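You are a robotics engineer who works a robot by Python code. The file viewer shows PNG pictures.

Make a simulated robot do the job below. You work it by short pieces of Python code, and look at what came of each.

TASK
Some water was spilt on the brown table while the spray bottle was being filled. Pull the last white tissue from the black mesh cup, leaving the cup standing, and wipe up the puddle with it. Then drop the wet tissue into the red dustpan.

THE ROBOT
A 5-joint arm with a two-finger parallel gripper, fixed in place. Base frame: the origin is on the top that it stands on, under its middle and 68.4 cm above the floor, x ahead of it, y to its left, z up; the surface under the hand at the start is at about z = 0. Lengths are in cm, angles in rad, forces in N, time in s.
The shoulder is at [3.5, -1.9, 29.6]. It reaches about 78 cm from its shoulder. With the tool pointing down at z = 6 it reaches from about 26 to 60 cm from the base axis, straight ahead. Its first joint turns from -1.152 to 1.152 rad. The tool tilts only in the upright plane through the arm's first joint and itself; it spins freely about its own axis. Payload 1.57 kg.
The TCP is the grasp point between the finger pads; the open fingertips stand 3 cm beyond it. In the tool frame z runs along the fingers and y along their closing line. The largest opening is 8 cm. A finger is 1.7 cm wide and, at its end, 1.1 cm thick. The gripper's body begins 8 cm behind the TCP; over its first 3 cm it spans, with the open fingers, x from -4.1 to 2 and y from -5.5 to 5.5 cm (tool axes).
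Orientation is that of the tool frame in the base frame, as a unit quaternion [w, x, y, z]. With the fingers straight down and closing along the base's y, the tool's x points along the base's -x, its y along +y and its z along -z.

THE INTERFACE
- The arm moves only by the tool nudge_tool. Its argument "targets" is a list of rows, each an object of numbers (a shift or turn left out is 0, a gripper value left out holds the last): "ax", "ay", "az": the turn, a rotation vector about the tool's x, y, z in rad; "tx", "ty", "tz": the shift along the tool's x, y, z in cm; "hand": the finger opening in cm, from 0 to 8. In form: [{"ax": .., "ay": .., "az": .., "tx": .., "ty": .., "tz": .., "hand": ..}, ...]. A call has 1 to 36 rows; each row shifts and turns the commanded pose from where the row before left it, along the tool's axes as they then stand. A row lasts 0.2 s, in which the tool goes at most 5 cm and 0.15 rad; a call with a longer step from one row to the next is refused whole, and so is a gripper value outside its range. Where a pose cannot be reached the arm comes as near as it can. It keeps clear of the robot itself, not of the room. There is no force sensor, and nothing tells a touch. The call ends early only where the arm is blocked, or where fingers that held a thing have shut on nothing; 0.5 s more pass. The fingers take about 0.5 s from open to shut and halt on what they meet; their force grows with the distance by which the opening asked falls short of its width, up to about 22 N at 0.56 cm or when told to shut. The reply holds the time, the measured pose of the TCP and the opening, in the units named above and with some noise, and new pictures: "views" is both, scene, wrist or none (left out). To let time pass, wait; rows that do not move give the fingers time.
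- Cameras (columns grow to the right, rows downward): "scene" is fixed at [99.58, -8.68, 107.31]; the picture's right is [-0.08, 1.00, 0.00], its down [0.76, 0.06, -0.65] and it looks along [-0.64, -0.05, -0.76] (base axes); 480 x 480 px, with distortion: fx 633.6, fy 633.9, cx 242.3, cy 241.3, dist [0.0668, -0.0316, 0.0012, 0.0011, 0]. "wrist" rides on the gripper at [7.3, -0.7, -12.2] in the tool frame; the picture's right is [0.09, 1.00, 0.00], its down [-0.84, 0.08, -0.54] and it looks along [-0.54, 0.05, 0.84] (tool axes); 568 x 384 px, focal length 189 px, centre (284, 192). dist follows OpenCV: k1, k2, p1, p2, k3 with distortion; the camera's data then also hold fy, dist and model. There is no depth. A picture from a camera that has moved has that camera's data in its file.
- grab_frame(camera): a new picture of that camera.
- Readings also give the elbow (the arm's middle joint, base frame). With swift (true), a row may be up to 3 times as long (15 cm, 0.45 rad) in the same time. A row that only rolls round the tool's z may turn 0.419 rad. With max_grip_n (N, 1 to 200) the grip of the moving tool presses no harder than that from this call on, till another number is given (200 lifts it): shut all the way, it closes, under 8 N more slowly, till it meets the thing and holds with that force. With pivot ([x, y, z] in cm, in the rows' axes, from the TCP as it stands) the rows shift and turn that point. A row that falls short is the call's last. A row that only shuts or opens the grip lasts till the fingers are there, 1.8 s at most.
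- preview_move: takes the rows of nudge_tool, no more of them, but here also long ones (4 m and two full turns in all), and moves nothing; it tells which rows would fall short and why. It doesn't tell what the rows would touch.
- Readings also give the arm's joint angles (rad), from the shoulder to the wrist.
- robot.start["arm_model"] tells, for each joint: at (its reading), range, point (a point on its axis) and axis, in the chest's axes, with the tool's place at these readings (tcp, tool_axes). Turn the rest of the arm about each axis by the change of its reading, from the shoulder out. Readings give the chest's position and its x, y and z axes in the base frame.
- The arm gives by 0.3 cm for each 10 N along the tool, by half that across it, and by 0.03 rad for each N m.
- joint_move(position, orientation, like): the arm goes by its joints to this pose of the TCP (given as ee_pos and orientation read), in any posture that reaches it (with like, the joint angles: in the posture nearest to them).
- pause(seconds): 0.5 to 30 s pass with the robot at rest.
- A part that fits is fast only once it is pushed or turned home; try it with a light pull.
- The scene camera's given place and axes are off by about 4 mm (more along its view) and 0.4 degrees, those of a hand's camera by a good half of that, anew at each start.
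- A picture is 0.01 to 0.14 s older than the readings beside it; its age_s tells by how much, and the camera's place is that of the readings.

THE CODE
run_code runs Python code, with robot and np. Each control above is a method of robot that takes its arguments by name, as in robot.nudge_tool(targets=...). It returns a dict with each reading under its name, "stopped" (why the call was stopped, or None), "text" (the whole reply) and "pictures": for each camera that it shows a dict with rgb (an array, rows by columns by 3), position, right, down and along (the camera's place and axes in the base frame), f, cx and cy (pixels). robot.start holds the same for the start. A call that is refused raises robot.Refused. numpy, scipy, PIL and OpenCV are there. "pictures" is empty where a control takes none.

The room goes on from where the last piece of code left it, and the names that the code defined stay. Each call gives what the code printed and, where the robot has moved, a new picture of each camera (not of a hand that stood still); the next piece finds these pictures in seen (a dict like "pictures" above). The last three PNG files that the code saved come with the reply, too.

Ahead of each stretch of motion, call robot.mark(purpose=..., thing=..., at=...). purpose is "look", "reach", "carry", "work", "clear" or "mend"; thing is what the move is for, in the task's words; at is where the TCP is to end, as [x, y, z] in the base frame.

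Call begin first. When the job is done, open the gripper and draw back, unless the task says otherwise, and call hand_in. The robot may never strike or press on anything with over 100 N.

Request:
begin()

```text
The code runs in /workdir/runs/start0.
t: 0.0
ee_pos: [28.1, -15.42, 30.0]
orientation: [-0.001, 0.0, 1.0, 0.0]
opening: 8.01
joint angles: [0.501, -0.169, 0.0, 1.948, 0.0, 1.361, -0.501]
elbow: [1.8, -0.95, 55.3]
chest position: [0.04, -0.03, 29.62]
chest axes: [[1.0, 0.0, 0.0], [0.0, 1.0, 0.0], [0.0, 0.0, 1.0]]
at 0 s; pictures: scene, wrist
```

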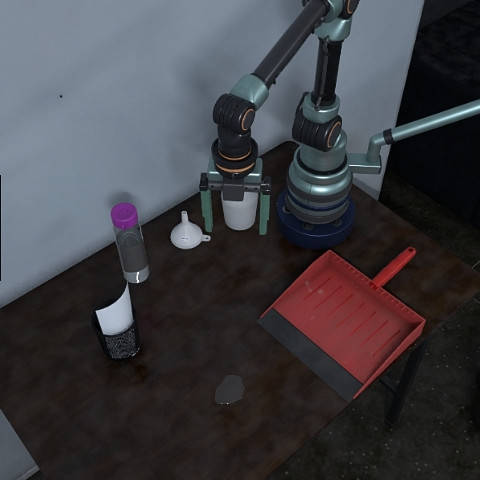

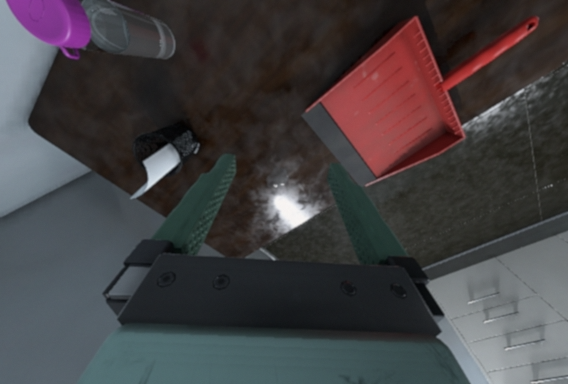

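```python
from PIL import Image
import cv2
s=robot.start
print({k:v for k,v in s.items() if k!='pictures'})
for c,p in s['pictures'].items():
    print(c,{k:v for k,v in p.items() if k!='rgb'})
def crop(p,box,name,k=6):
    im=Image.fromarray(np.asarray(p['rgb'] if isinstance(p,dict) else p).astype(np.uint8)).crop(box)
    im=im.resize((int(im.width*k),int(im.height*k)),Image.BICUBIC); im.save(name)
def avg(cam,n=8):
    ps=[robot.grab_frame(camera=cam)['pictures'][cam] for i in range(n)]
    p=dict(ps[-1]); p['rgb']=np.mean([q['rgb'].astype(float) for q in ps],0); return p
S0=avg('scene'); W0=avg('wrist')
crop(S0,(0,0,480,480),'s.png',2)
crop(S0,(70,260,170,380),'cup.png',8)
crop(W0,(0,0,568,384),'w.png',2)
```

```text
{'stopped': None, 'text': 't: 0.0\nee_pos: [28.1, -15.42, 30.0]\norientation: [-0.001, 0.0, 1.0, 0.0]\nopening: 8.01\njoint angles: [0.501, -0.169, 0.0, 1.948, 0.0, 1.361, -0.501]\nelbow: [1.8, -0.95, 55.3]\nchest position: [0.04, -0.03, 29.62]\nchest axes: [[1.0, 0.0, 0.0], [0.0, 1.0, 0.0], [0.0, 0.0, 1.0]]', 't': 0.0, 'ee_pos': [28.1, -15.42, 30.0], 'orientation': [-0.001, 0.0, 1.0, 0.0], 'opening': 8.01, 'joint angles': [0.501, -0.169, 0.0, 1.948, 0.0, 1.361, -0.501], 'elbow': [1.8, -0.95, 55.3], 'chest position': [0.04, -0.03, 29.62], 'chest axes': [[1.0, 0.0, 0.0], [0.0, 1.0, 0.0], [0.0, 0.0, 1.0]], 'arm_model': {'at': [0.50039, -0.16877, 0.0, 1.94814, -0.00017, 1.36205, -0.50039], 'range': [[-1.11701, 1.11701], [-1.46608, 2.05949], [0.0, 0.0], [0.03491, 2.56563], [0.0, 0.0], [-1.8675, 2.16421], [-3.00197, 3.00197]], 'point': [[0.0, 0.0, -10.6], [3.51, -1.92, 0.0], [2.37, -1.3, 7.62], [1.78, -0.97, 25.8], [10.52, -5.75, 26.12], [28.17, -15.4, 21.86], [28.17, -15.4, 15.86]], 'axis': [[0.0, 0.0, -1.0], [0.4798, 0.8774, 0.0], [0.0, 0.0, 0.0], [0.4798,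 0.8774, 0.0], [0.0, 0.0, 0.0], [0.4798, 0.8774, 0.0], [0.0, 0.0, -1.0]], 'slides': [False, False, False, False, False, False, False], 'tcp': [28.17, -15.4, 0.36], 'tool_axes': [[-1.0, 0.0, 0.0], [0.0, 1.0, 0.0], [0.0, 0.0, -1.0]]}}
scene {'position': array([ 99.58,  -8.68, 107.31]), 'right': array([-0.0778,  0.997 ,  0.    ]), 'down': array([ 0.7603,  0.0594, -0.6469]), 'along': array([-0.6449, -0.0504, -0.7626]), 'f': 633.6, 'cx': 242.3, 'cy': 241.3, 'fy': 633.9, 'dist': array([ 0.0668, -0.0316,  0.0012,  0.0011,  0.    ]), 'model': 'radial', 'age_s': 0.09}
wrist {'position': array([ 21.05, -16.04,  42.2 ]), 'right': array([-9.320e-02,  9.957e-01, -2.000e-04]), 'down': array([0.836 , 0.0784, 0.5431]), 'along': array([ 0.5407,  0.0504, -0.8397]), 'f': 188.7, 'cx': 284.0, 'cy': 192.0, 'age_s': 0.026}
at 0 s; pictures: s.png, cup.png, w.png
```

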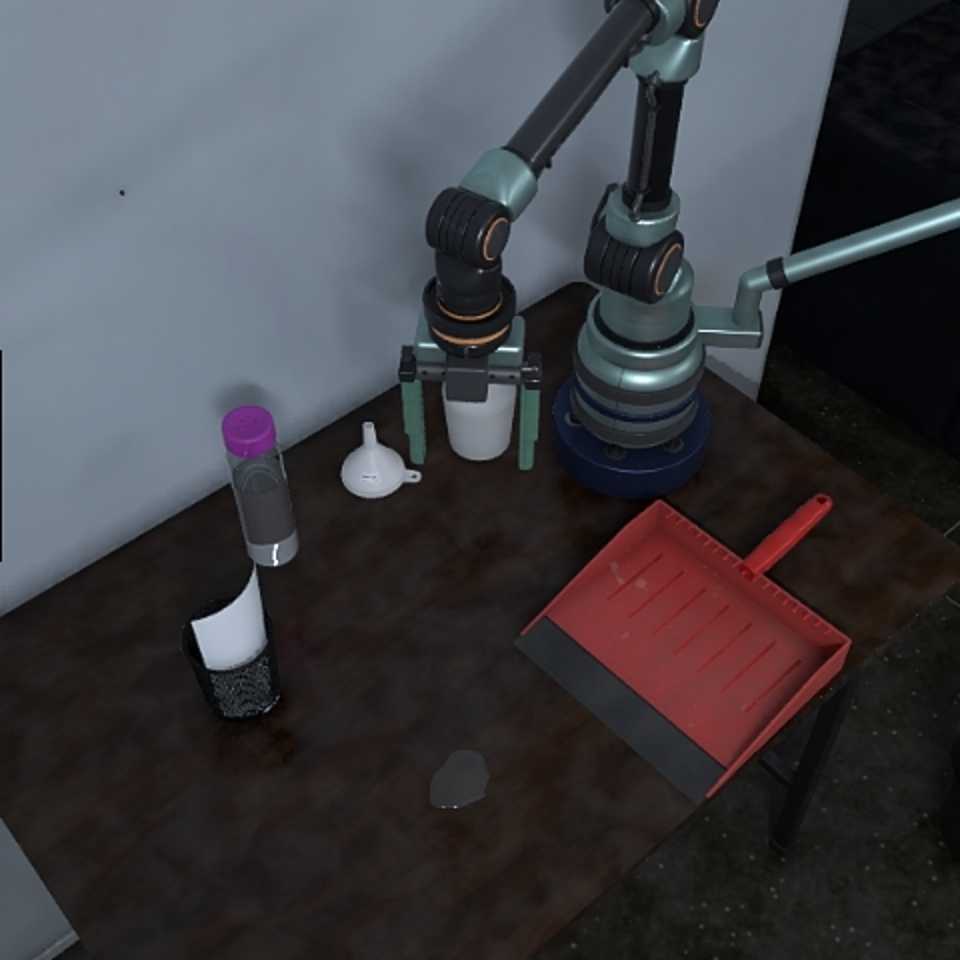

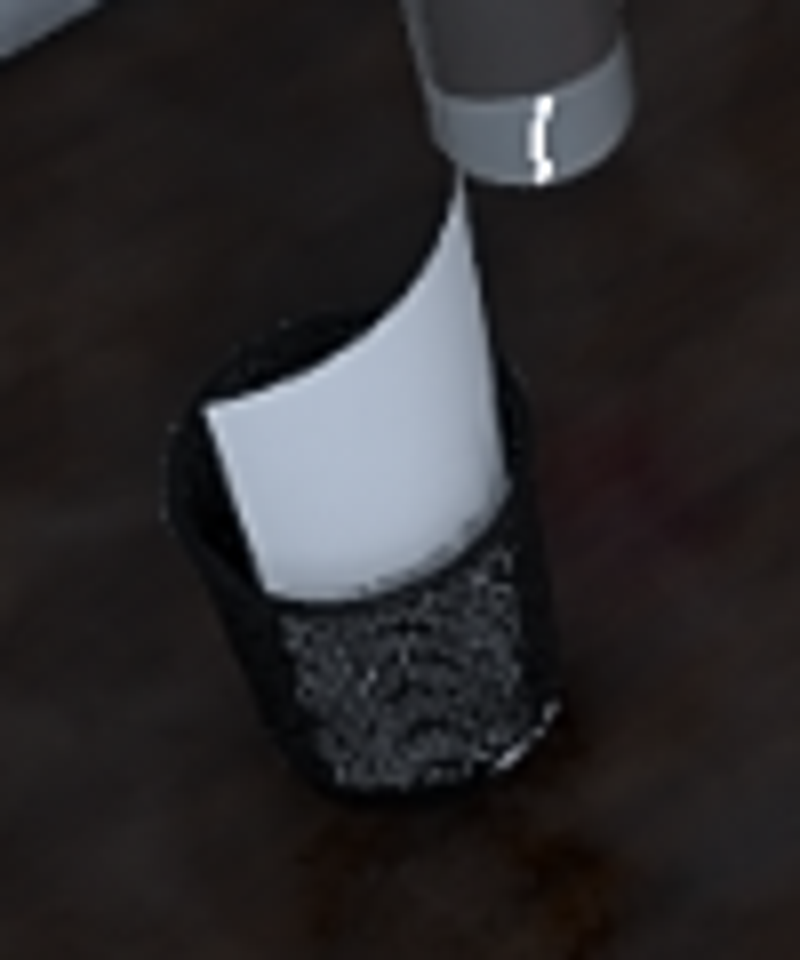

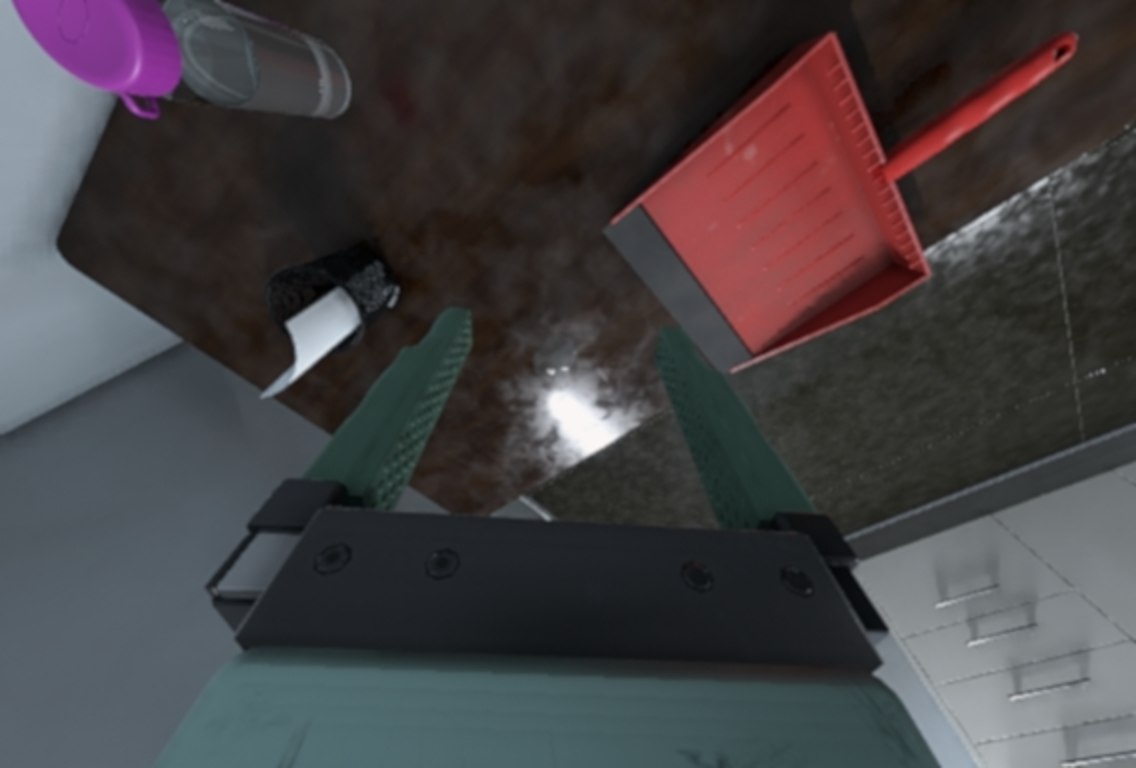

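```python
def ray(p,u,v):
    f=p['f']; fy=p.get('fy',f)
    if 'dist' in p:
        K=np.array([[f,0,p['cx']],[0,fy,p['cy']],[0,0,1]])
        x,y=cv2.undistortPoints(np.array([[[u,v]]],float),K,np.array(p['dist'],float))[0,0]
    else: x,y=(u-p['cx'])/f,(v-p['cy'])/f
    d=x*np.array(p['right'])+y*np.array(p['down'])+np.array(p['along'])
    return np.array(p['position'],float),d/np.linalg.norm(d)
def onz(p,u,v,z=0):
    o,d=ray(p,u,v); return o+d*(z-o[2])/d[2]
def tri(*obs):
    A=np.zeros((3,3));b=np.zeros(3);R=[ray(*o) for o in obs]
    for o,d in R:
        M=np.eye(3)-np.outer(d,d);A+=M;b+=M@o
    X=np.linalg.solve(A,b)
    return X.round(2),[round(float(np.linalg.norm(np.cross(X-o,d))),2) for o,d in R]
def proj(p,X):
    X=np.atleast_2d(np.array(X,float))-p['position']
    c=np.stack([X@p['right'],X@p['down'],X@p['along']],1)
    f=p['f']; fy=p.get('fy',f)
    K=np.array([[f,0,p['cx']],[0,fy,p['cy']],[0,0,1]])
    return cv2.projectPoints(c,np.zeros(3),np.zeros(3),K,np.array(p.get('dist',np.zeros(5)),float))[0][:,0]
def gam(p,g=0.55):
    return 255*(np.asarray(p['rgb'],float)/255)**g
crop(gam(W0),(120,110,220,210),'wc.png',9)
crop(gam(S0),(70,260,170,380),'cup.png',8)
crop(gam(S0),(190,350,270,430),'pud.png',10)
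print('L',tri((S0,70+204/8-.5,260+406/8-.5),(W0,130.5,198.5)))
print('R',tri((S0,70+461/8-.5,260+165/8-.5),(W0,142.5,160)))
print('dust corners',tri((S0,257.5,320.5),(W0,302,115)),tri((S0,330,250),(W0,417,16)),tri((S0,425,320),(W0,465,136)),tri((S0,354,398),(W0,366,185)))
print('pud',[onz(S0,*q).round(1) for q in [(230,390),(232,375),(244,386),(240,399),(225,404),(215,398),(217,386)]])
```

```text
L (array([ 40.58, -38.63,  17.35]), [0.26, 0.26])
R (array([ 33.67, -34.63,  17.19]), [0.39, 0.39])
dust corners (array([ 28.78, -11.28,  -0.92]), [0.15, 0.15]) (array([12.36,  3.38,  3.26]), [0.22, 0.22]) (array([28.93, 21.27,  3.87]), [0.24, 0.24]) (array([44.33,  7.64, -0.44]), [0.12, 0.12])
pud [array([ 44.9, -15.2,   0. ]), array([ 41.8, -15.1,   0. ]), array([ 43.9, -12.7,  -0. ]), array([ 46.5, -13.3,   0. ]), array([ 47.7, -15.9,   0. ]), array([ 46.7, -17.8,   0. ]), array([ 44.3, -17.7,   0. ])]
at 0 s; pictures: wc.png, cup.png, pud.png
```

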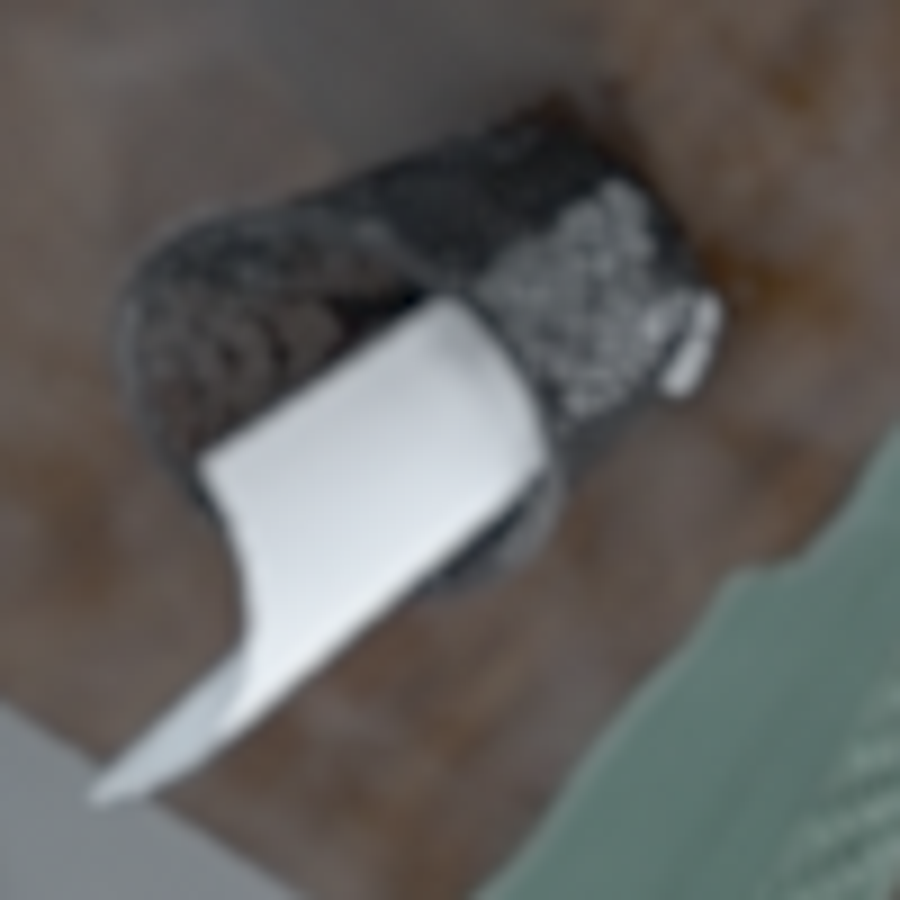

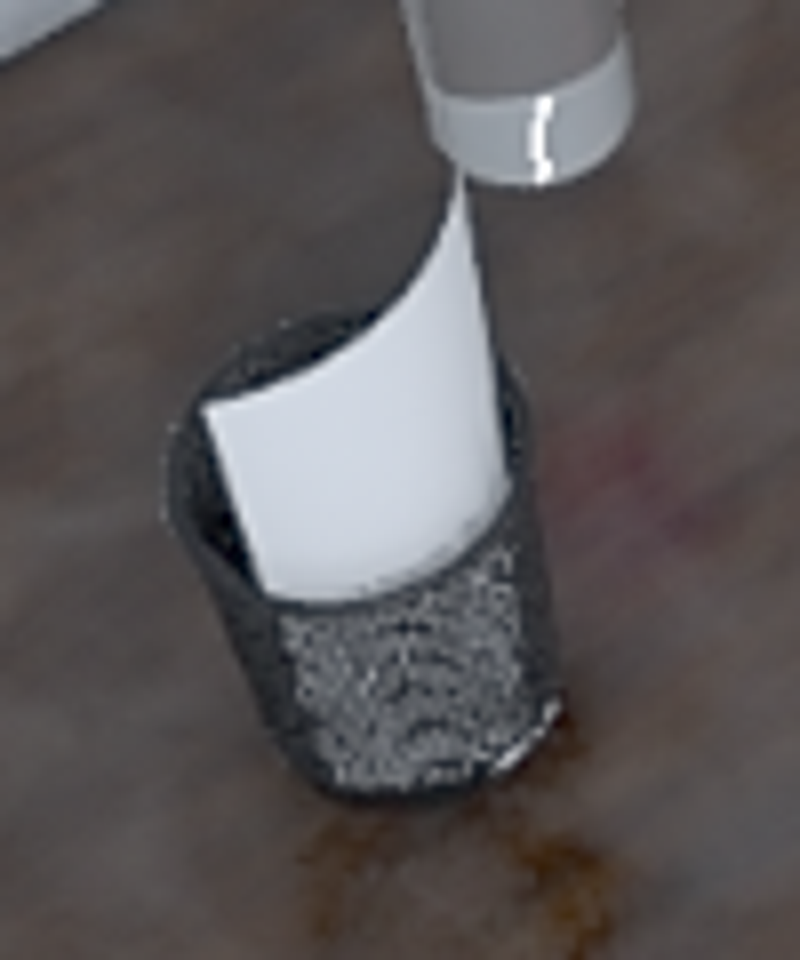

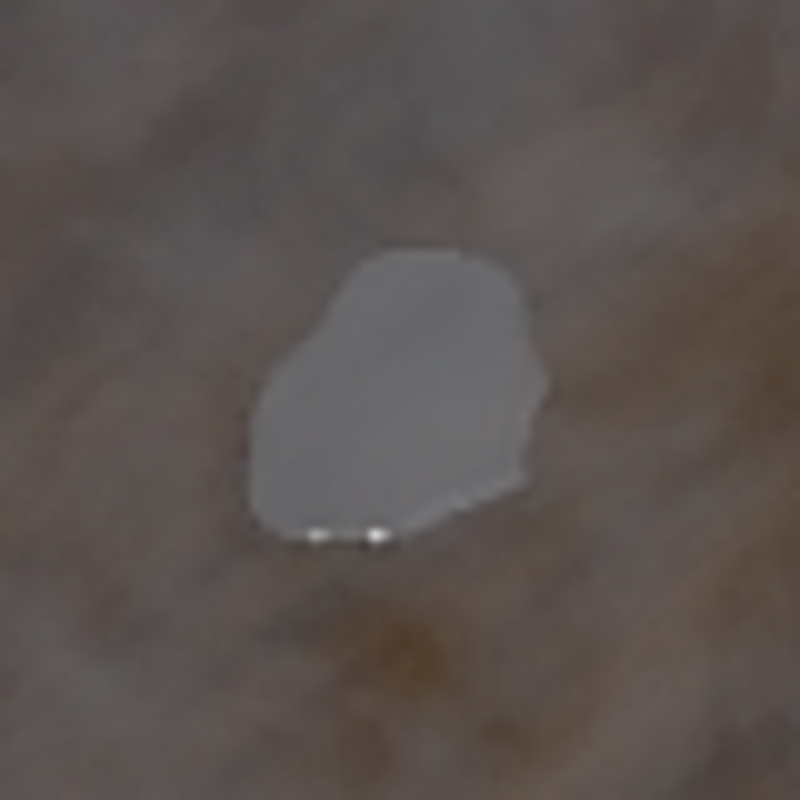

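```python
sc=lambda x,y:(70+x/8-.5,260+y/8-.5)
wc=lambda x,y:(120+x/9-.5,110+y/9-.5)
print('edge S');
for q in [(204,406),(270,388),(330,358),(380,320),(420,268),(445,215),(461,165)]: print(onz(S0,*sc(*q),17.3).round(2))
print('edge W')
for q in [(88,802),(160,728),(242,648),(243,580),(228,520),(200,462)]: print(onz(W0,*wc(*q),17.3).round(2))
def circ(P):
    P=np.array(P)[:,:2];A=np.c_[2*P,np.ones(len(P))];s=np.linalg.lstsq(A,(P**2).sum(1),rcond=None)[0];return s[:2].round(2),round(np.sqrt(s[2]+s[0]**2+s[1]**2),2)
for z in (9,10,11,12):
    print(z,circ([onz(S0,*sc(*q),z) for q in [(168,490),(200,390),(285,322),(530,430),(512,505),(430,585),(320,612),(220,575)]]),circ([onz(W0,*wc(*q),z) for q in [(120,340),(160,240),(250,205),(370,230),(480,305),(560,480),(520,570),(450,595),(170,470)]]))
print('cup base',circ([onz(S0,*sc(*q),0) for q in [(300,770),(340,800),(420,808),(500,780),(560,720)]]))
print('bottle cap',tri((S0,124,211),(W0,36,8)), 'base',onz(S0,136,273,0))
print('funnel',onz(S0,186,237,0),'white cup',onz(S0,240,219,0))
print('wall edge',onz(S0,0,308,0),onz(S0,286,141,0),'table edge',onz(S0,265,479,0),onz(S0,479,293,0))
print('glints',tri((S0,190+31.7-.5,350+53.5-.5),(W0,275,185)),tri((S0,190+37.7-.5,350+53.5-.5),(W0,282,184.5)))
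```

```text
edge S
[ 40.71 -38.4   17.3 ]
[ 40.15 -37.11  17.3 ]
[ 39.3 -36.   17.3]
[ 38.24 -35.14  17.3 ]
[ 36.83 -34.56  17.3 ]
[ 35.38 -34.31  17.3 ]
[ 34.01 -34.23  17.3 ]
edge W
[ 40.67 -39.2   17.3 ]
[ 38.93 -37.41  17.3 ]
[ 37.14 -35.51  17.3 ]
[ 35.81 -35.11  17.3 ]
[ 34.72 -35.02  17.3 ]
[ 33.72 -35.15  17.3 ]
9 (array([ 36.34, -37.49]), np.float64(4.15)) (array([ 36.61, -38.22]), np.float64(4.29))
10 (array([ 36.99, -37.2 ]), np.float64(4.11)) (array([ 36.14, -37.55]), np.float64(4.17))
11 (array([ 37.63, -36.9 ]), np.float64(4.07)) (array([ 35.68, -36.88]), np.float64(4.04))
12 (array([ 38.27, -36.61]), np.float64(4.02)) (array([ 35.21, -36.21]), np.float64(3.91))
cup base (array([ 36.69, -37.05]), np.float64(3.72))
bottle cap (array([ 18.77, -37.87,  19.2 ]), [0.49, 0.49]) base [ 19.3959512  -37.63068111   0.        ]
funnel [  8.55396496 -28.40589034   0.        ] white cup [  2.20207479 -16.81849608   0.        ]
wall edge [ 30.2435963  -63.27724499   0.        ] [-25.60050837  -7.24545524   0.        ] table edge [60.47634471 -7.94390472  0.        ] [18.91998664 33.86691718  0.        ]
glints (array([ 46.99, -16.36,  -1.13]), [0.32, 0.32]) (array([ 46.79, -14.89,  -1.27]), [0.71, 0.71])
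at 0 s; pictures: none, as the robot has not moved
```

```python
from scipy.spatial.transform import Rotation as Rot, Slerp
from scipy.interpolate import CubicSpline
from PIL import ImageDraw
RD=np.diag([-1.,1,-1])
def Ryaw(deg): return Rot.from_euler('z',deg,degrees=True).as_matrix()@RD
def Rq(q): return Rot.from_quat([q[1],q[2],q[3],q[0]]).as_matrix()
cmd={'p':np.array([28.1,-15.42,30.0]),'R':RD.copy()}
def rows_for(poses):
    p,R=cmd['p'].copy(),cmd['R'].copy();rows=[]
    for q in poses:
        P,Q=np.array(q[0],float),q[1]
        t=R.T@(P-p); a=Rot.from_matrix(R.T@Q).as_rotvec()
        r=dict(tx=t[0],ty=t[1],tz=t[2],ax=a[0],ay=a[1],az=a[2])
        if len(q)>2 and q[2] is not None: r['hand']=q[2]
        rows.append({k:float(v) for k,v in r.items()});p,R=P,Q
    return rows
def go(poses,**kw):
    r=robot.nudge_tool(targets=rows_for(poses),**kw)
    cmd['p'],cmd['R']=np.array(poses[-1][0],float),poses[-1][1]
    print(r['text']); print('stopped',r['stopped'],'cmd',cmd['p'].round(2),'rot err',Rot.from_matrix(cmd['R'].T@Rq(r['orientation'])).as_rotvec().round(3))
    return r
def ease(n):
    t=np.arange(1,n+1)/n; return 3*t**2-2*t**3
def bez(P,s):
    P=[np.array(p,float) for p in P]
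    while len(P)>1: P=[(1-s)*a+s*b for a,b in zip(P[:-1],P[1:])]
    return P[0]
def over(p,pts,box,name,k=6,g=0.7):
    im=Image.fromarray(gam(p,g).astype(np.uint8)).crop(box); im=im.resize((int(im.width*k),int(im.height*k)),Image.BICUBIC)
    d=ImageDraw.Draw(im)
    if len(pts):
        for u,v in proj(p,pts):
            x,y=(u+.5-box[0])*k,(v+.5-box[1])*k; d.ellipse([x-3,y-3,x+3,y+3],outline='yellow')
    im.save(name)
over(S0,[[28.1+dx,-15.42+dy,27] for dx in(-.85,.85) for dy in (-5.1,-4,4,5.1)],(185,160,285,250),'g.png',9)
over(W0,[[28.1+dx,-15.42+dy,27] for dx in(-.85,.85) for dy in (-5.1,-4,4,5.1)],(140,120,420,280),'gw.png',4)
A=[(bez([cmd['p'],[33,-26,30],[37.6,-35.4,28.5],[37.6,-35.4,22.5]],s),Ryaw(-30*min(1,s*1.15)),8-3*s) for s in ease(12)]
print(robot.preview_move(targets=rows_for(A))['text'])
```

```text
every row is in reach
at 0 s; pictures: scene, wrist, g.png, gw.png
```

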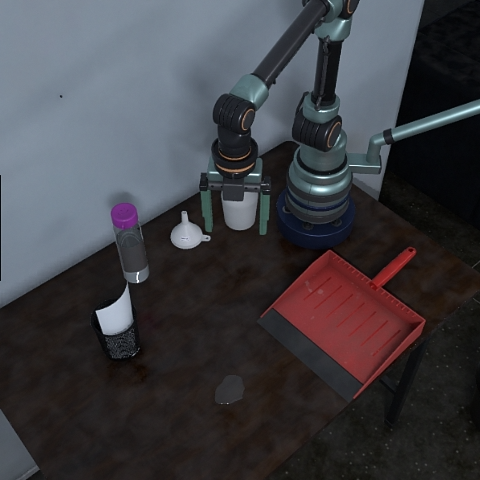

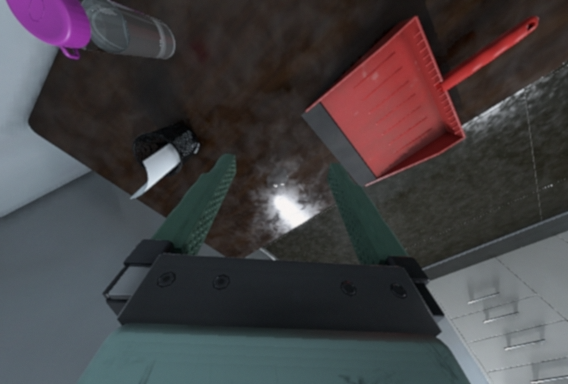

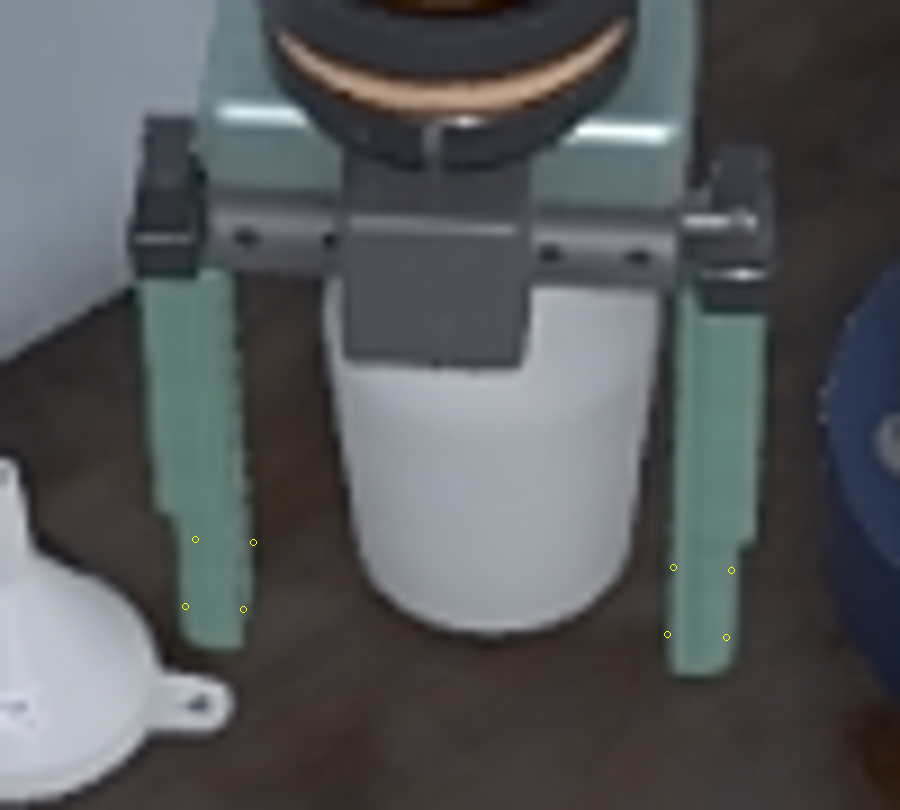

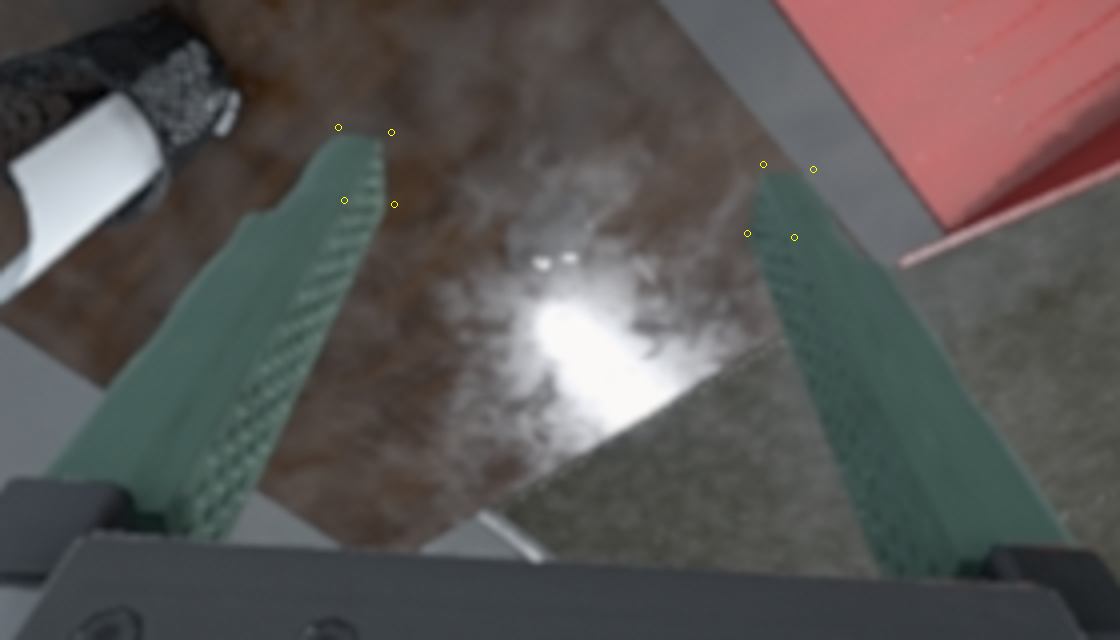

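```python
def fix(p,du=0.3,dv=4.7):
    p=dict(p); p['cx']=242.3+du; p['cy']=241.3+dv; return p
S0=fix(S0)
print('L',tri((S0,*sc(204,406)),(W0,*wc(88,802))))
print('R',tri((S0,*sc(461,165)),(W0,*wc(200,462))))
print('dust corners',tri((S0,257.5,320.5),(W0,302,115)),tri((S0,330,250),(W0,417,16)),tri((S0,425,320),(W0,465,136)),tri((S0,354,398),(W0,366,185)))
print('glints',tri((S0,190+31.7-.5,350+53.5-.5),(W0,275,185)),tri((S0,190+37.7-.5,350+53.5-.5),(W0,282,184.5)))
for q in [(204,406),(270,388),(330,358),(380,320),(420,268),(445,215),(461,165)]: print(onz(S0,*sc(*q),17.7).round(2))
for q in [(88,802),(160,728),(242,648),(243,580),(228,520),(200,462)]: print(onz(W0,*wc(*q),17.7).round(2))
```

```text
L (array([ 40.15, -38.52,  17.95]), [0.07, 0.07])
R (array([ 33.38, -34.44,  17.99]), [0.16, 0.16])
dust corners (array([ 28.54, -11.4 ,   0.4 ]), [0.17, 0.17]) (array([12.52,  2.95,  4.69]), [0.07, 0.07]) (array([28.65, 20.86,  4.65]), [0.05, 0.05]) (array([43.88,  7.37,  0.34]), [0.03, 0.03])
glints (array([ 46.48, -16.41,  -0.28]), [0.37, 0.37]) (array([ 46.29, -14.95,  -0.41]), [0.73, 0.73])
[ 40.03 -38.54  17.7 ]
[ 39.47 -37.25  17.7 ]
[ 38.61 -36.14  17.7 ]
[ 37.55 -35.28  17.7 ]
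[ 36.12 -34.7   17.7 ]
[ 34.66 -34.45  17.7 ]
[ 33.28 -34.37  17.7 ]
[ 40.35 -38.83  17.7 ]
[ 38.64 -37.07  17.7 ]
[ 36.88 -35.2   17.7 ]
[ 35.58 -34.8   17.7 ]
[ 34.5  -34.72  17.7 ]
[ 33.52 -34.85  17.7 ]
at 0 s; pictures: none, as the robot has not moved
```

```python
G=np.array([37.35,-35.35,16.5])
robot.mark(purpose='reach',thing='white tissue',at=G.tolist())
A=[(bez([cmd['p'],[33,-26,30],[G[0],G[1],29],[G[0],G[1],22.5]],s),Ryaw(-30*min(1,s*1.15)),8-4*s) for s in ease(12)]
r=go(A)
S1=fix(avg('scene',4));W1=avg('wrist',4)
over(S1,[[37.4,-35.3,17.95]],(50,200,190,380),'a.png',5)
over(W1,[[37.4,-35.3,17.95],[40.15,-38.52,17.95],[33.38,-34.44,17.99]],(170,70,400,280),'b.png',4)
```

```text
t: 2.9
ee_pos: [37.45, -35.31, 22.4]
orientation: [-0.001, 0.258, 0.966, 0.0]
opening: 3.99
joint angles: [0.756, 0.646, 0.0, 1.162, 0.0, 1.333, -0.232]
elbow: [15.25, -14.86, 48.7]
joints allow a turn about the tool's z of: [3.142, -2.618]
chest position: [0.04, -0.03, 29.62]
chest axes: [[1.0, 0.0, 0.0], [0.0, 1.0, 0.0], [0.0, 0.0, 1.0]]
stopped None cmd [ 37.35 -35.35  22.5 ] rot err [ 0.001  0.002 -0.002]
at 3 s; pictures: scene, wrist, a.png, b.png
```

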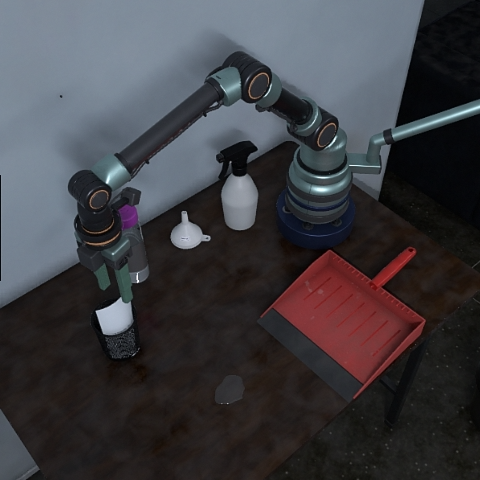

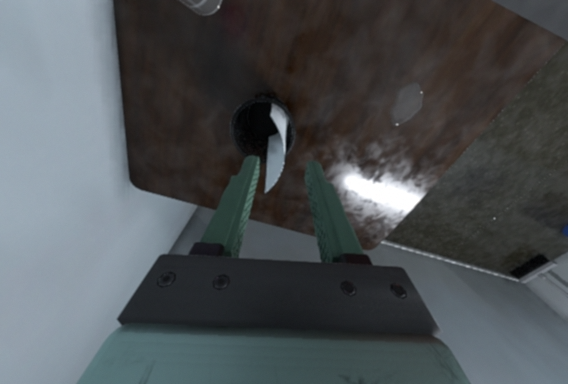

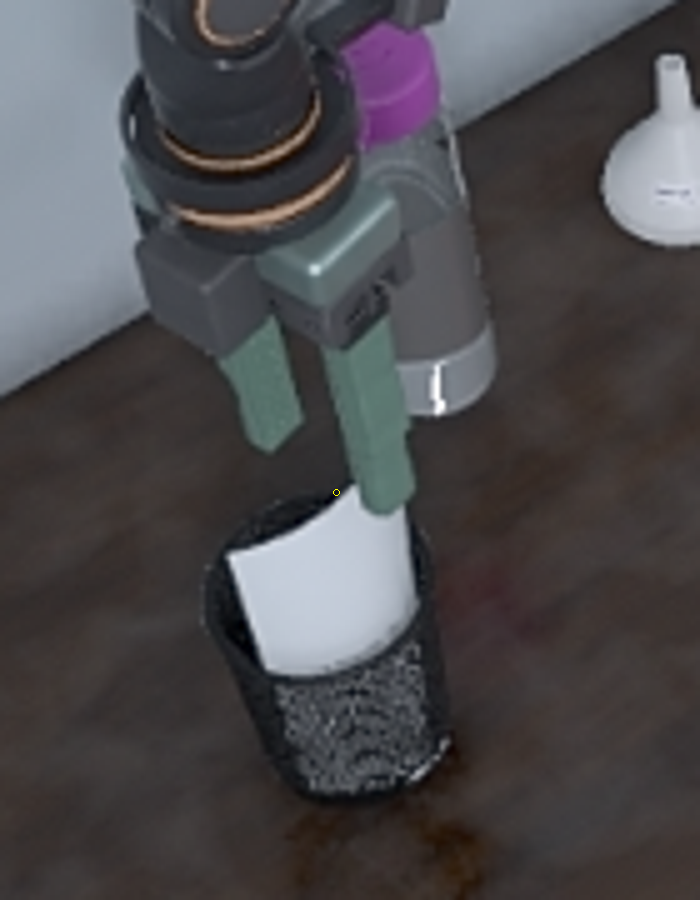

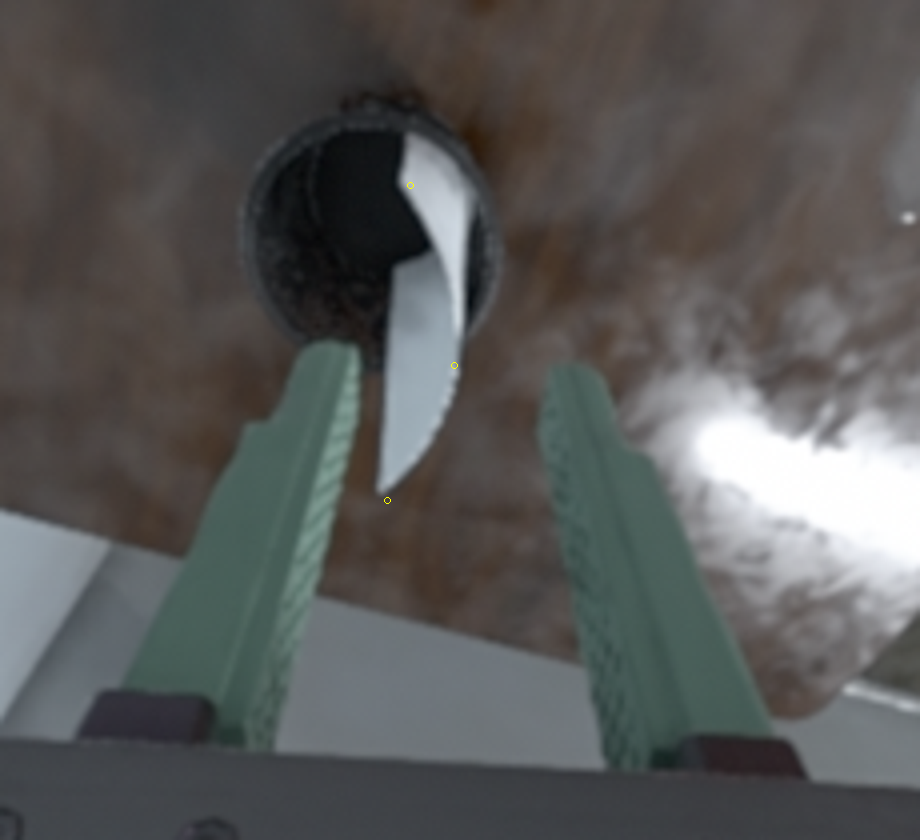

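```python
R1=Ryaw(-30);p0=cmd['p'].copy()
A=[(p0+(G-p0)*s,R1,4-1.5*s) for s in ease(6)]+[(G,R1,0.0)]
r=go(A)
S2=fix(avg('scene',4));W2=avg('wrist',4)
over(S2,[],(50,220,190,380),'a.png',5)
over(W2,[],(170,70,400,280),'b.png',4)
```

```text
t: 5.0
ee_pos: [37.53, -35.28, 16.34]
orientation: [-0.001, 0.259, 0.966, 0.0]
opening: 0.17
joint angles: [0.756, 0.717, 0.0, 1.251, 0.0, 1.176, -0.234]
elbow: [16.33, -15.67, 47.19]
joints allow a turn about the tool's z of: [3.142, -2.618]
chest position: [0.04, -0.03, 29.62]
chest axes: [[1.0, 0.0, 0.0], [0.0, 1.0, 0.0], [0.0, 0.0, 1.0]]
stopped None cmd [ 37.35 -35.35  16.5 ] rot err [0.001 0.002 0.   ]
at 5 s; pictures: scene, wrist, a.png, b.png
```

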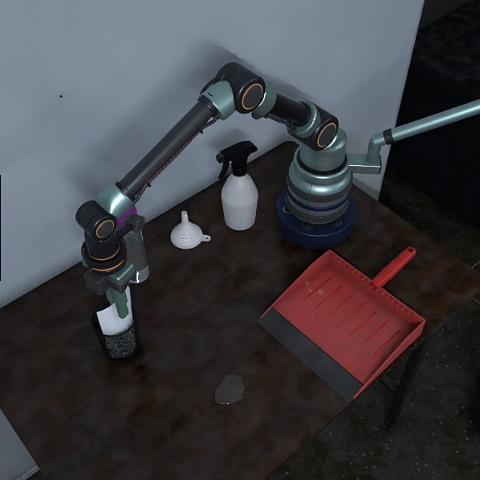

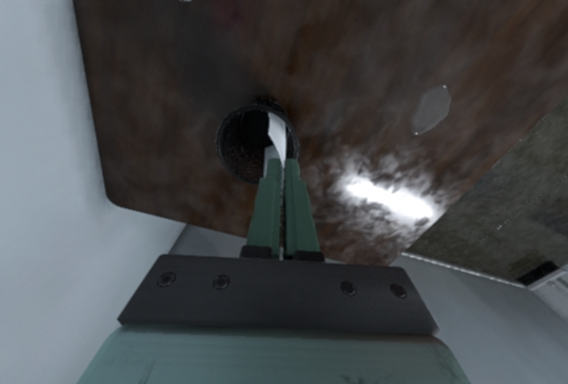

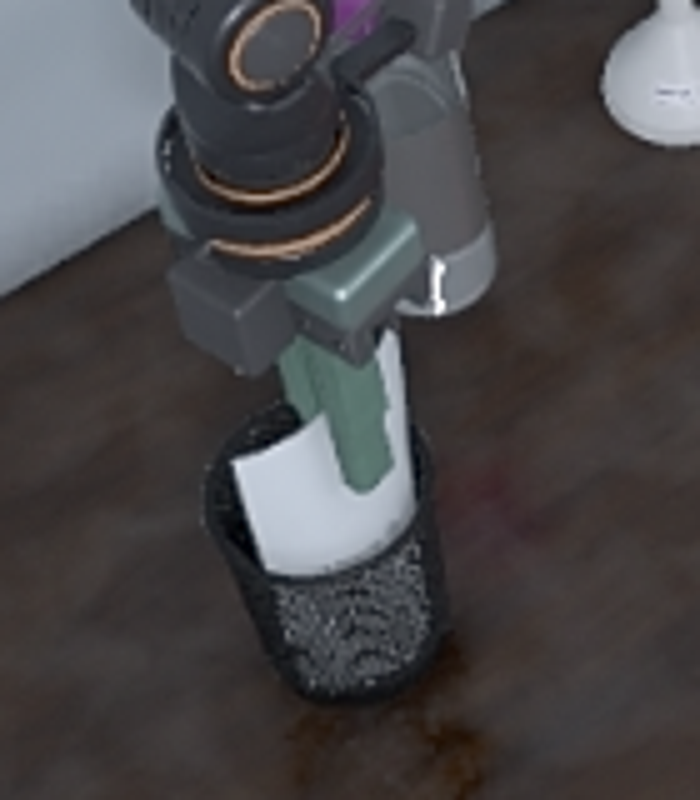

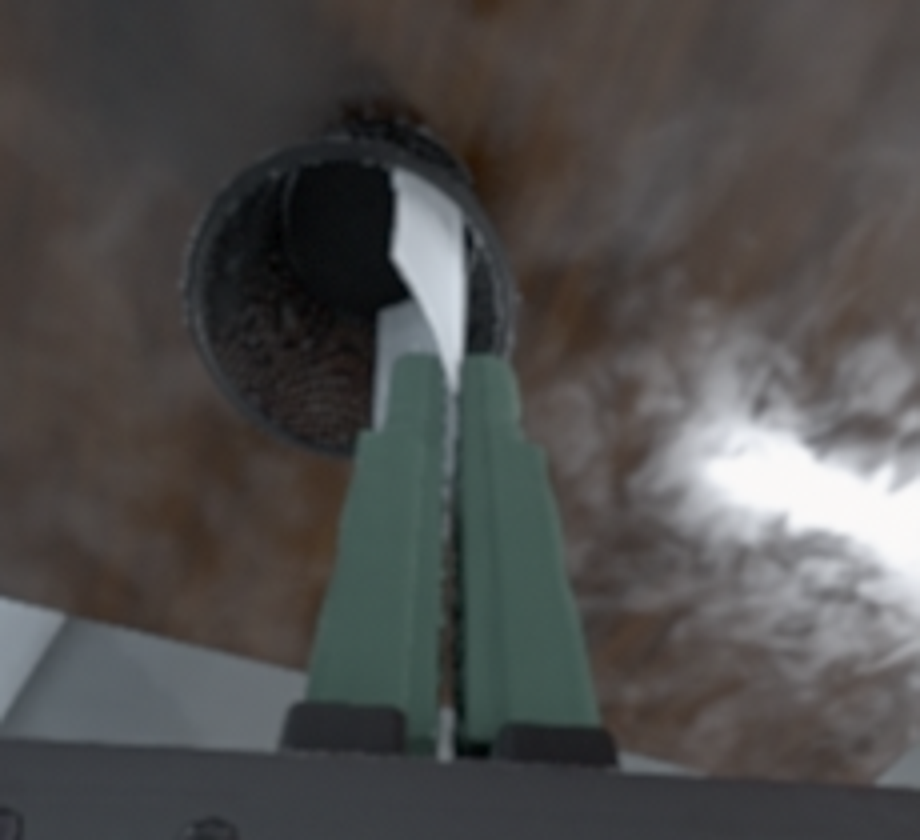

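```python
U=np.array([37.2,-35.6,29.5])
robot.mark(purpose='work',thing='white tissue',at=U.tolist())
p0=cmd['p'].copy()
r=go([(p0+(U-p0)*s,R1) for s in ease(11)])
S3=fix(avg('scene',4));W3=avg('wrist',4)
over(S3,[],(40,190,190,380),'a.png',5)
over(W3,[],(170,70,400,280),'b.png',4)
```

```text
t: 7.6
ee_pos: [37.27, -35.6, 29.47]
orientation: [-0.001, 0.259, 0.966, 0.0]
opening: 0.17
joint angles: [0.763, 0.644, 0.0, 0.932, 0.0, 1.569, -0.239]
elbow: [15.26, -14.83, 48.83]
joints allow a turn about the tool's z of: [3.142, -2.618]
chest position: [0.04, -0.03, 29.62]
chest axes: [[1.0, 0.0, 0.0], [0.0, 1.0, 0.0], [0.0, 0.0, 1.0]]
stopped None cmd [ 37.2 -35.6  29.5] rot err [0.001 0.002 0.   ]
at 8 s; pictures: scene, wrist, a.png, b.png
```

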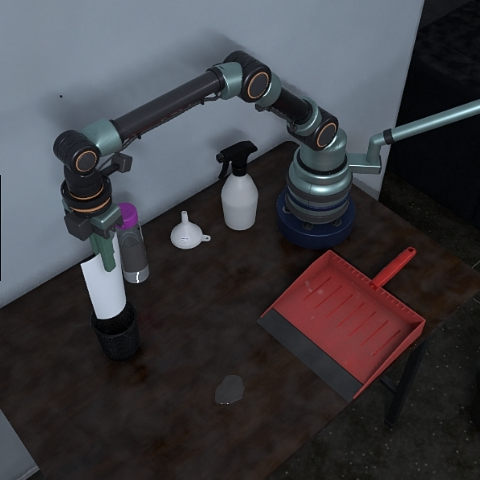

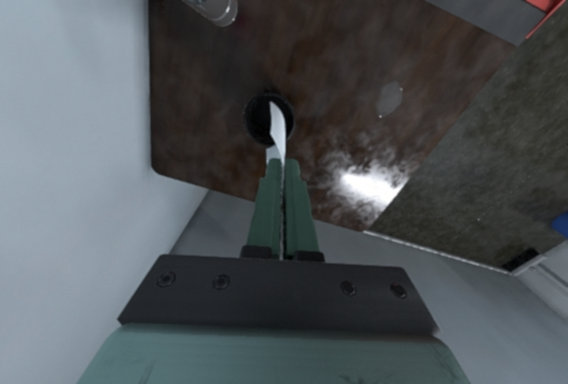

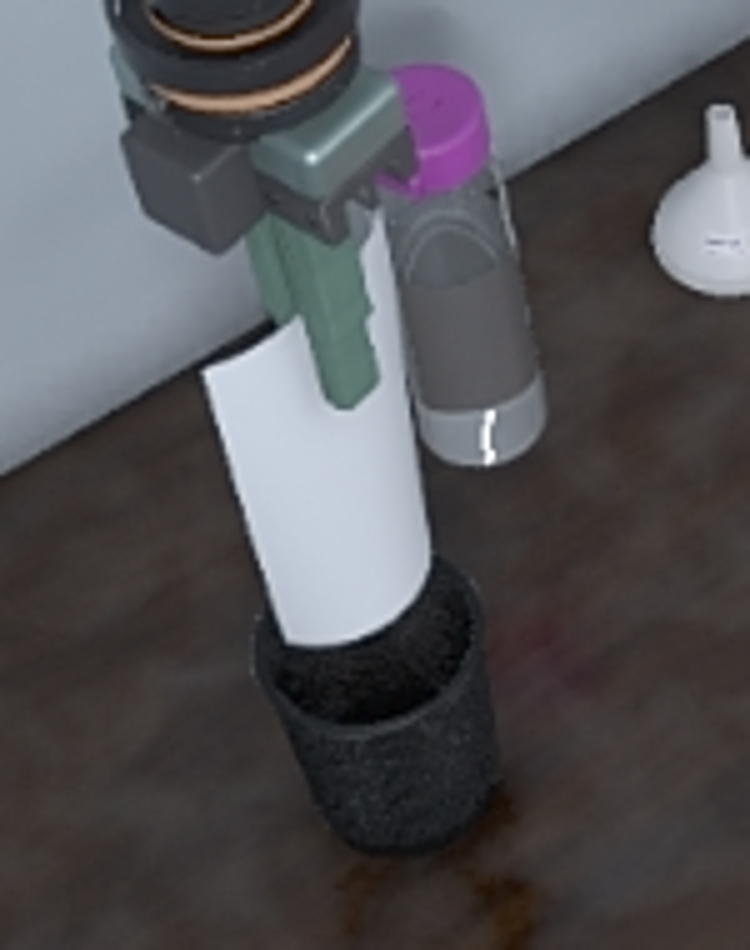

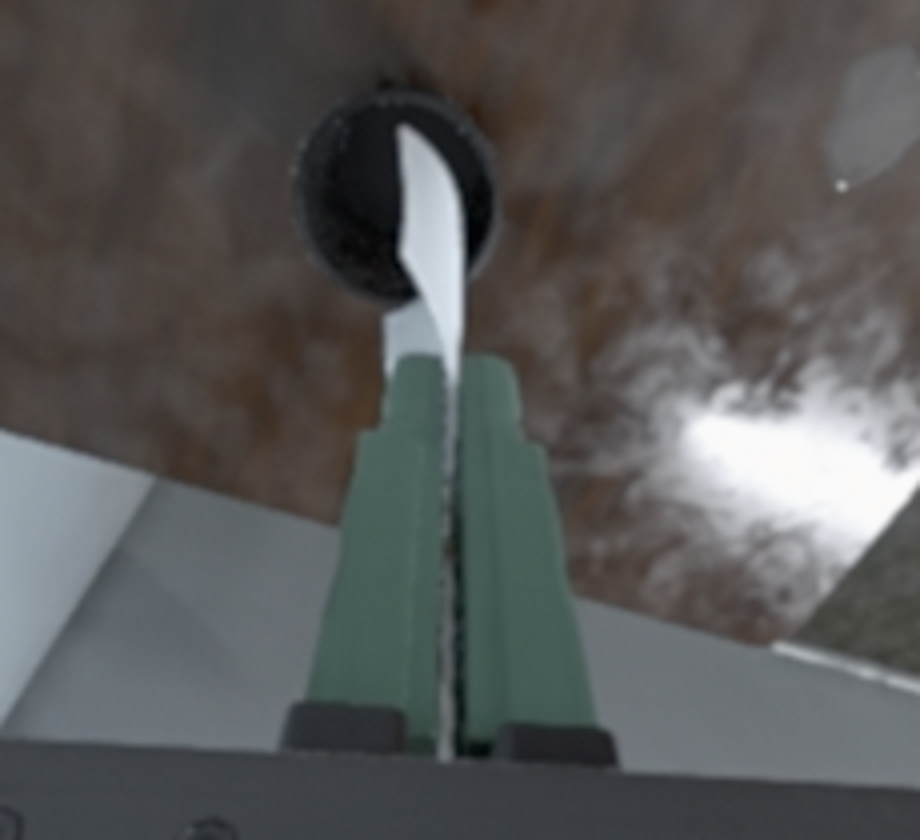

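```python
pc=lambda x,y:(190+x/10-.5,350+y/10-.5)
out=[(385,252),(450,250),(500,262),(522,295),(548,380),(530,425),(524,478),(460,510),(400,537),(330,541),(275,535),(250,500),(252,420),(275,372),(325,322),(350,275)]
PUD=np.array([onz(S0,*pc(*q),0.05) for q in out]); print(PUD.round(1),PUD.mean(0))
over(W2,PUD,(395,70,470,150),'a.png',9)
over(W3,PUD,(360,65,420,130),'b.png',10)
print('tissue bottom corner',tri((S3,40+431/5-.5,190+556/5-.5),(W3,170+399/4-.5,70+123/4-.5)),tri((S3,40+286/5-.5,190+642/5-.5),(W3,170+385/4-.5,70+316/4-.5)))
```

```text
[[ 40.8 -16.    0. ]
 [ 40.7 -14.8   0. ]
 [ 40.9 -13.9   0. ]
 [ 41.5 -13.4   0. ]
 [ 43.2 -12.8   0. ]
 [ 44.2 -13.    0. ]
 [ 45.2 -13.1   0. ]
 [ 46.  -14.2   0. ]
 [ 46.6 -15.2   0. ]
 [ 46.8 -16.5   0. ]
 [ 46.7 -17.5   0. ]
 [ 46.1 -18.    0. ]
 [ 44.5 -18.2   0. ]
 [ 43.5 -17.9   0. ]
 [ 42.4 -17.    0.1]
 [ 41.4 -16.7   0. ]] [ 43.78041899 -15.51039547   0.05      ]
tissue bottom corner (array([ 33.18, -35.79,  11.14]), [0.21, 0.21]) (array([ 38.83, -39.27,  13.52]), [0.02, 0.02])
at 8 s; pictures: a.png, b.png
```

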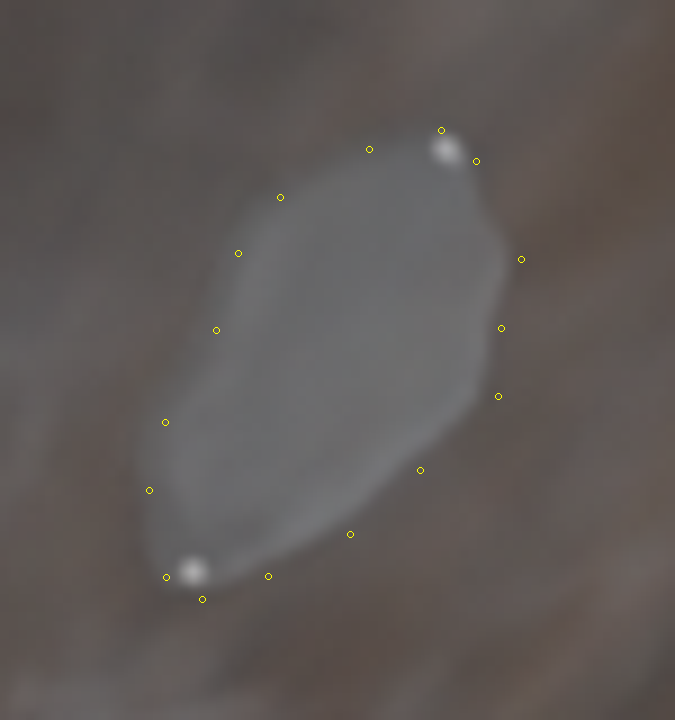

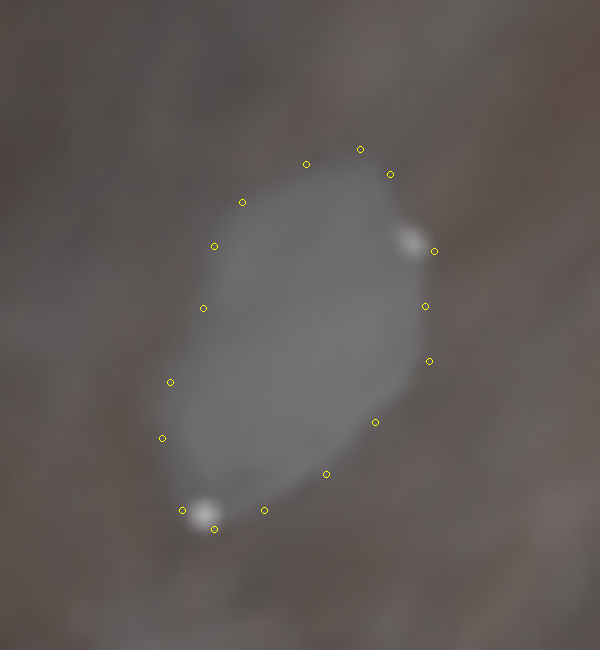

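```python
from scipy.interpolate import PchipInterpolator
C=np.array([43.8,-15.6,0]); yaw=-18; R2=Ryaw(yaw); D=R2[:,1].copy(); Lx=-R2[:,0]
def P(s,z,l=0): return C+D*s+Lx*l+np.array([0,0,z])
def spl(pts,n,e=True):
    pts=np.array(pts,float); d=np.r_[0,np.cumsum(np.linalg.norm(np.diff(pts,axis=0),axis=1))]
    return CubicSpline(d/d[-1],pts,bc_type='natural')(ease(n) if e else np.arange(1,n+1)/n)
pts=spl([cmd['p'],P(-16,28.2),P(-14.2,22),P(-12.5,16.6),P(-9.8,14.2),P(-7.4,11),P(-5.5,7.2),P(-4.3,5.0)],24)
A=[(p,Ryaw(-30+12*min(1,s*2.2))) for p,s in zip(pts,ease(24))]
print(robot.preview_move(targets=rows_for(A))['text'])
robot.mark(purpose='carry',thing='white tissue',at=pts[-1].tolist())
r=go(A)
def look(box=(110,270,310,440),k=5):
    global S,W
    S=fix(avg('scene',6));W=avg('wrist',6)
    over(S,[],box,'a.png',k)
    over(W,[],(130,50,430,280),'b.png',3.5)
look()
```

```text
every row is in reach
t: 12.8
ee_pos: [42.41, -19.7, 4.91]
orientation: [-0.001, 0.154, 0.988, 0.0]
opening: 0.17
joint angles: [0.433, 0.784, 0.0, 1.571, 0.0, 0.791, -0.122]
elbow: [21.87, -9.84, 46.07]
joints allow a turn about the tool's z of: [2.967, -2.793]
chest position: [0.04, -0.03, 29.62]
chest axes: [[1.0, 0.0, 0.0], [0.0, 1.0, 0.0], [0.0, 0.0, 1.0]]
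stopped None cmd [ 42.47 -19.69   5.  ] rot err [ 0.     0.002 -0.005]
at 13 s; pictures: scene, wrist, a.png, b.png
```

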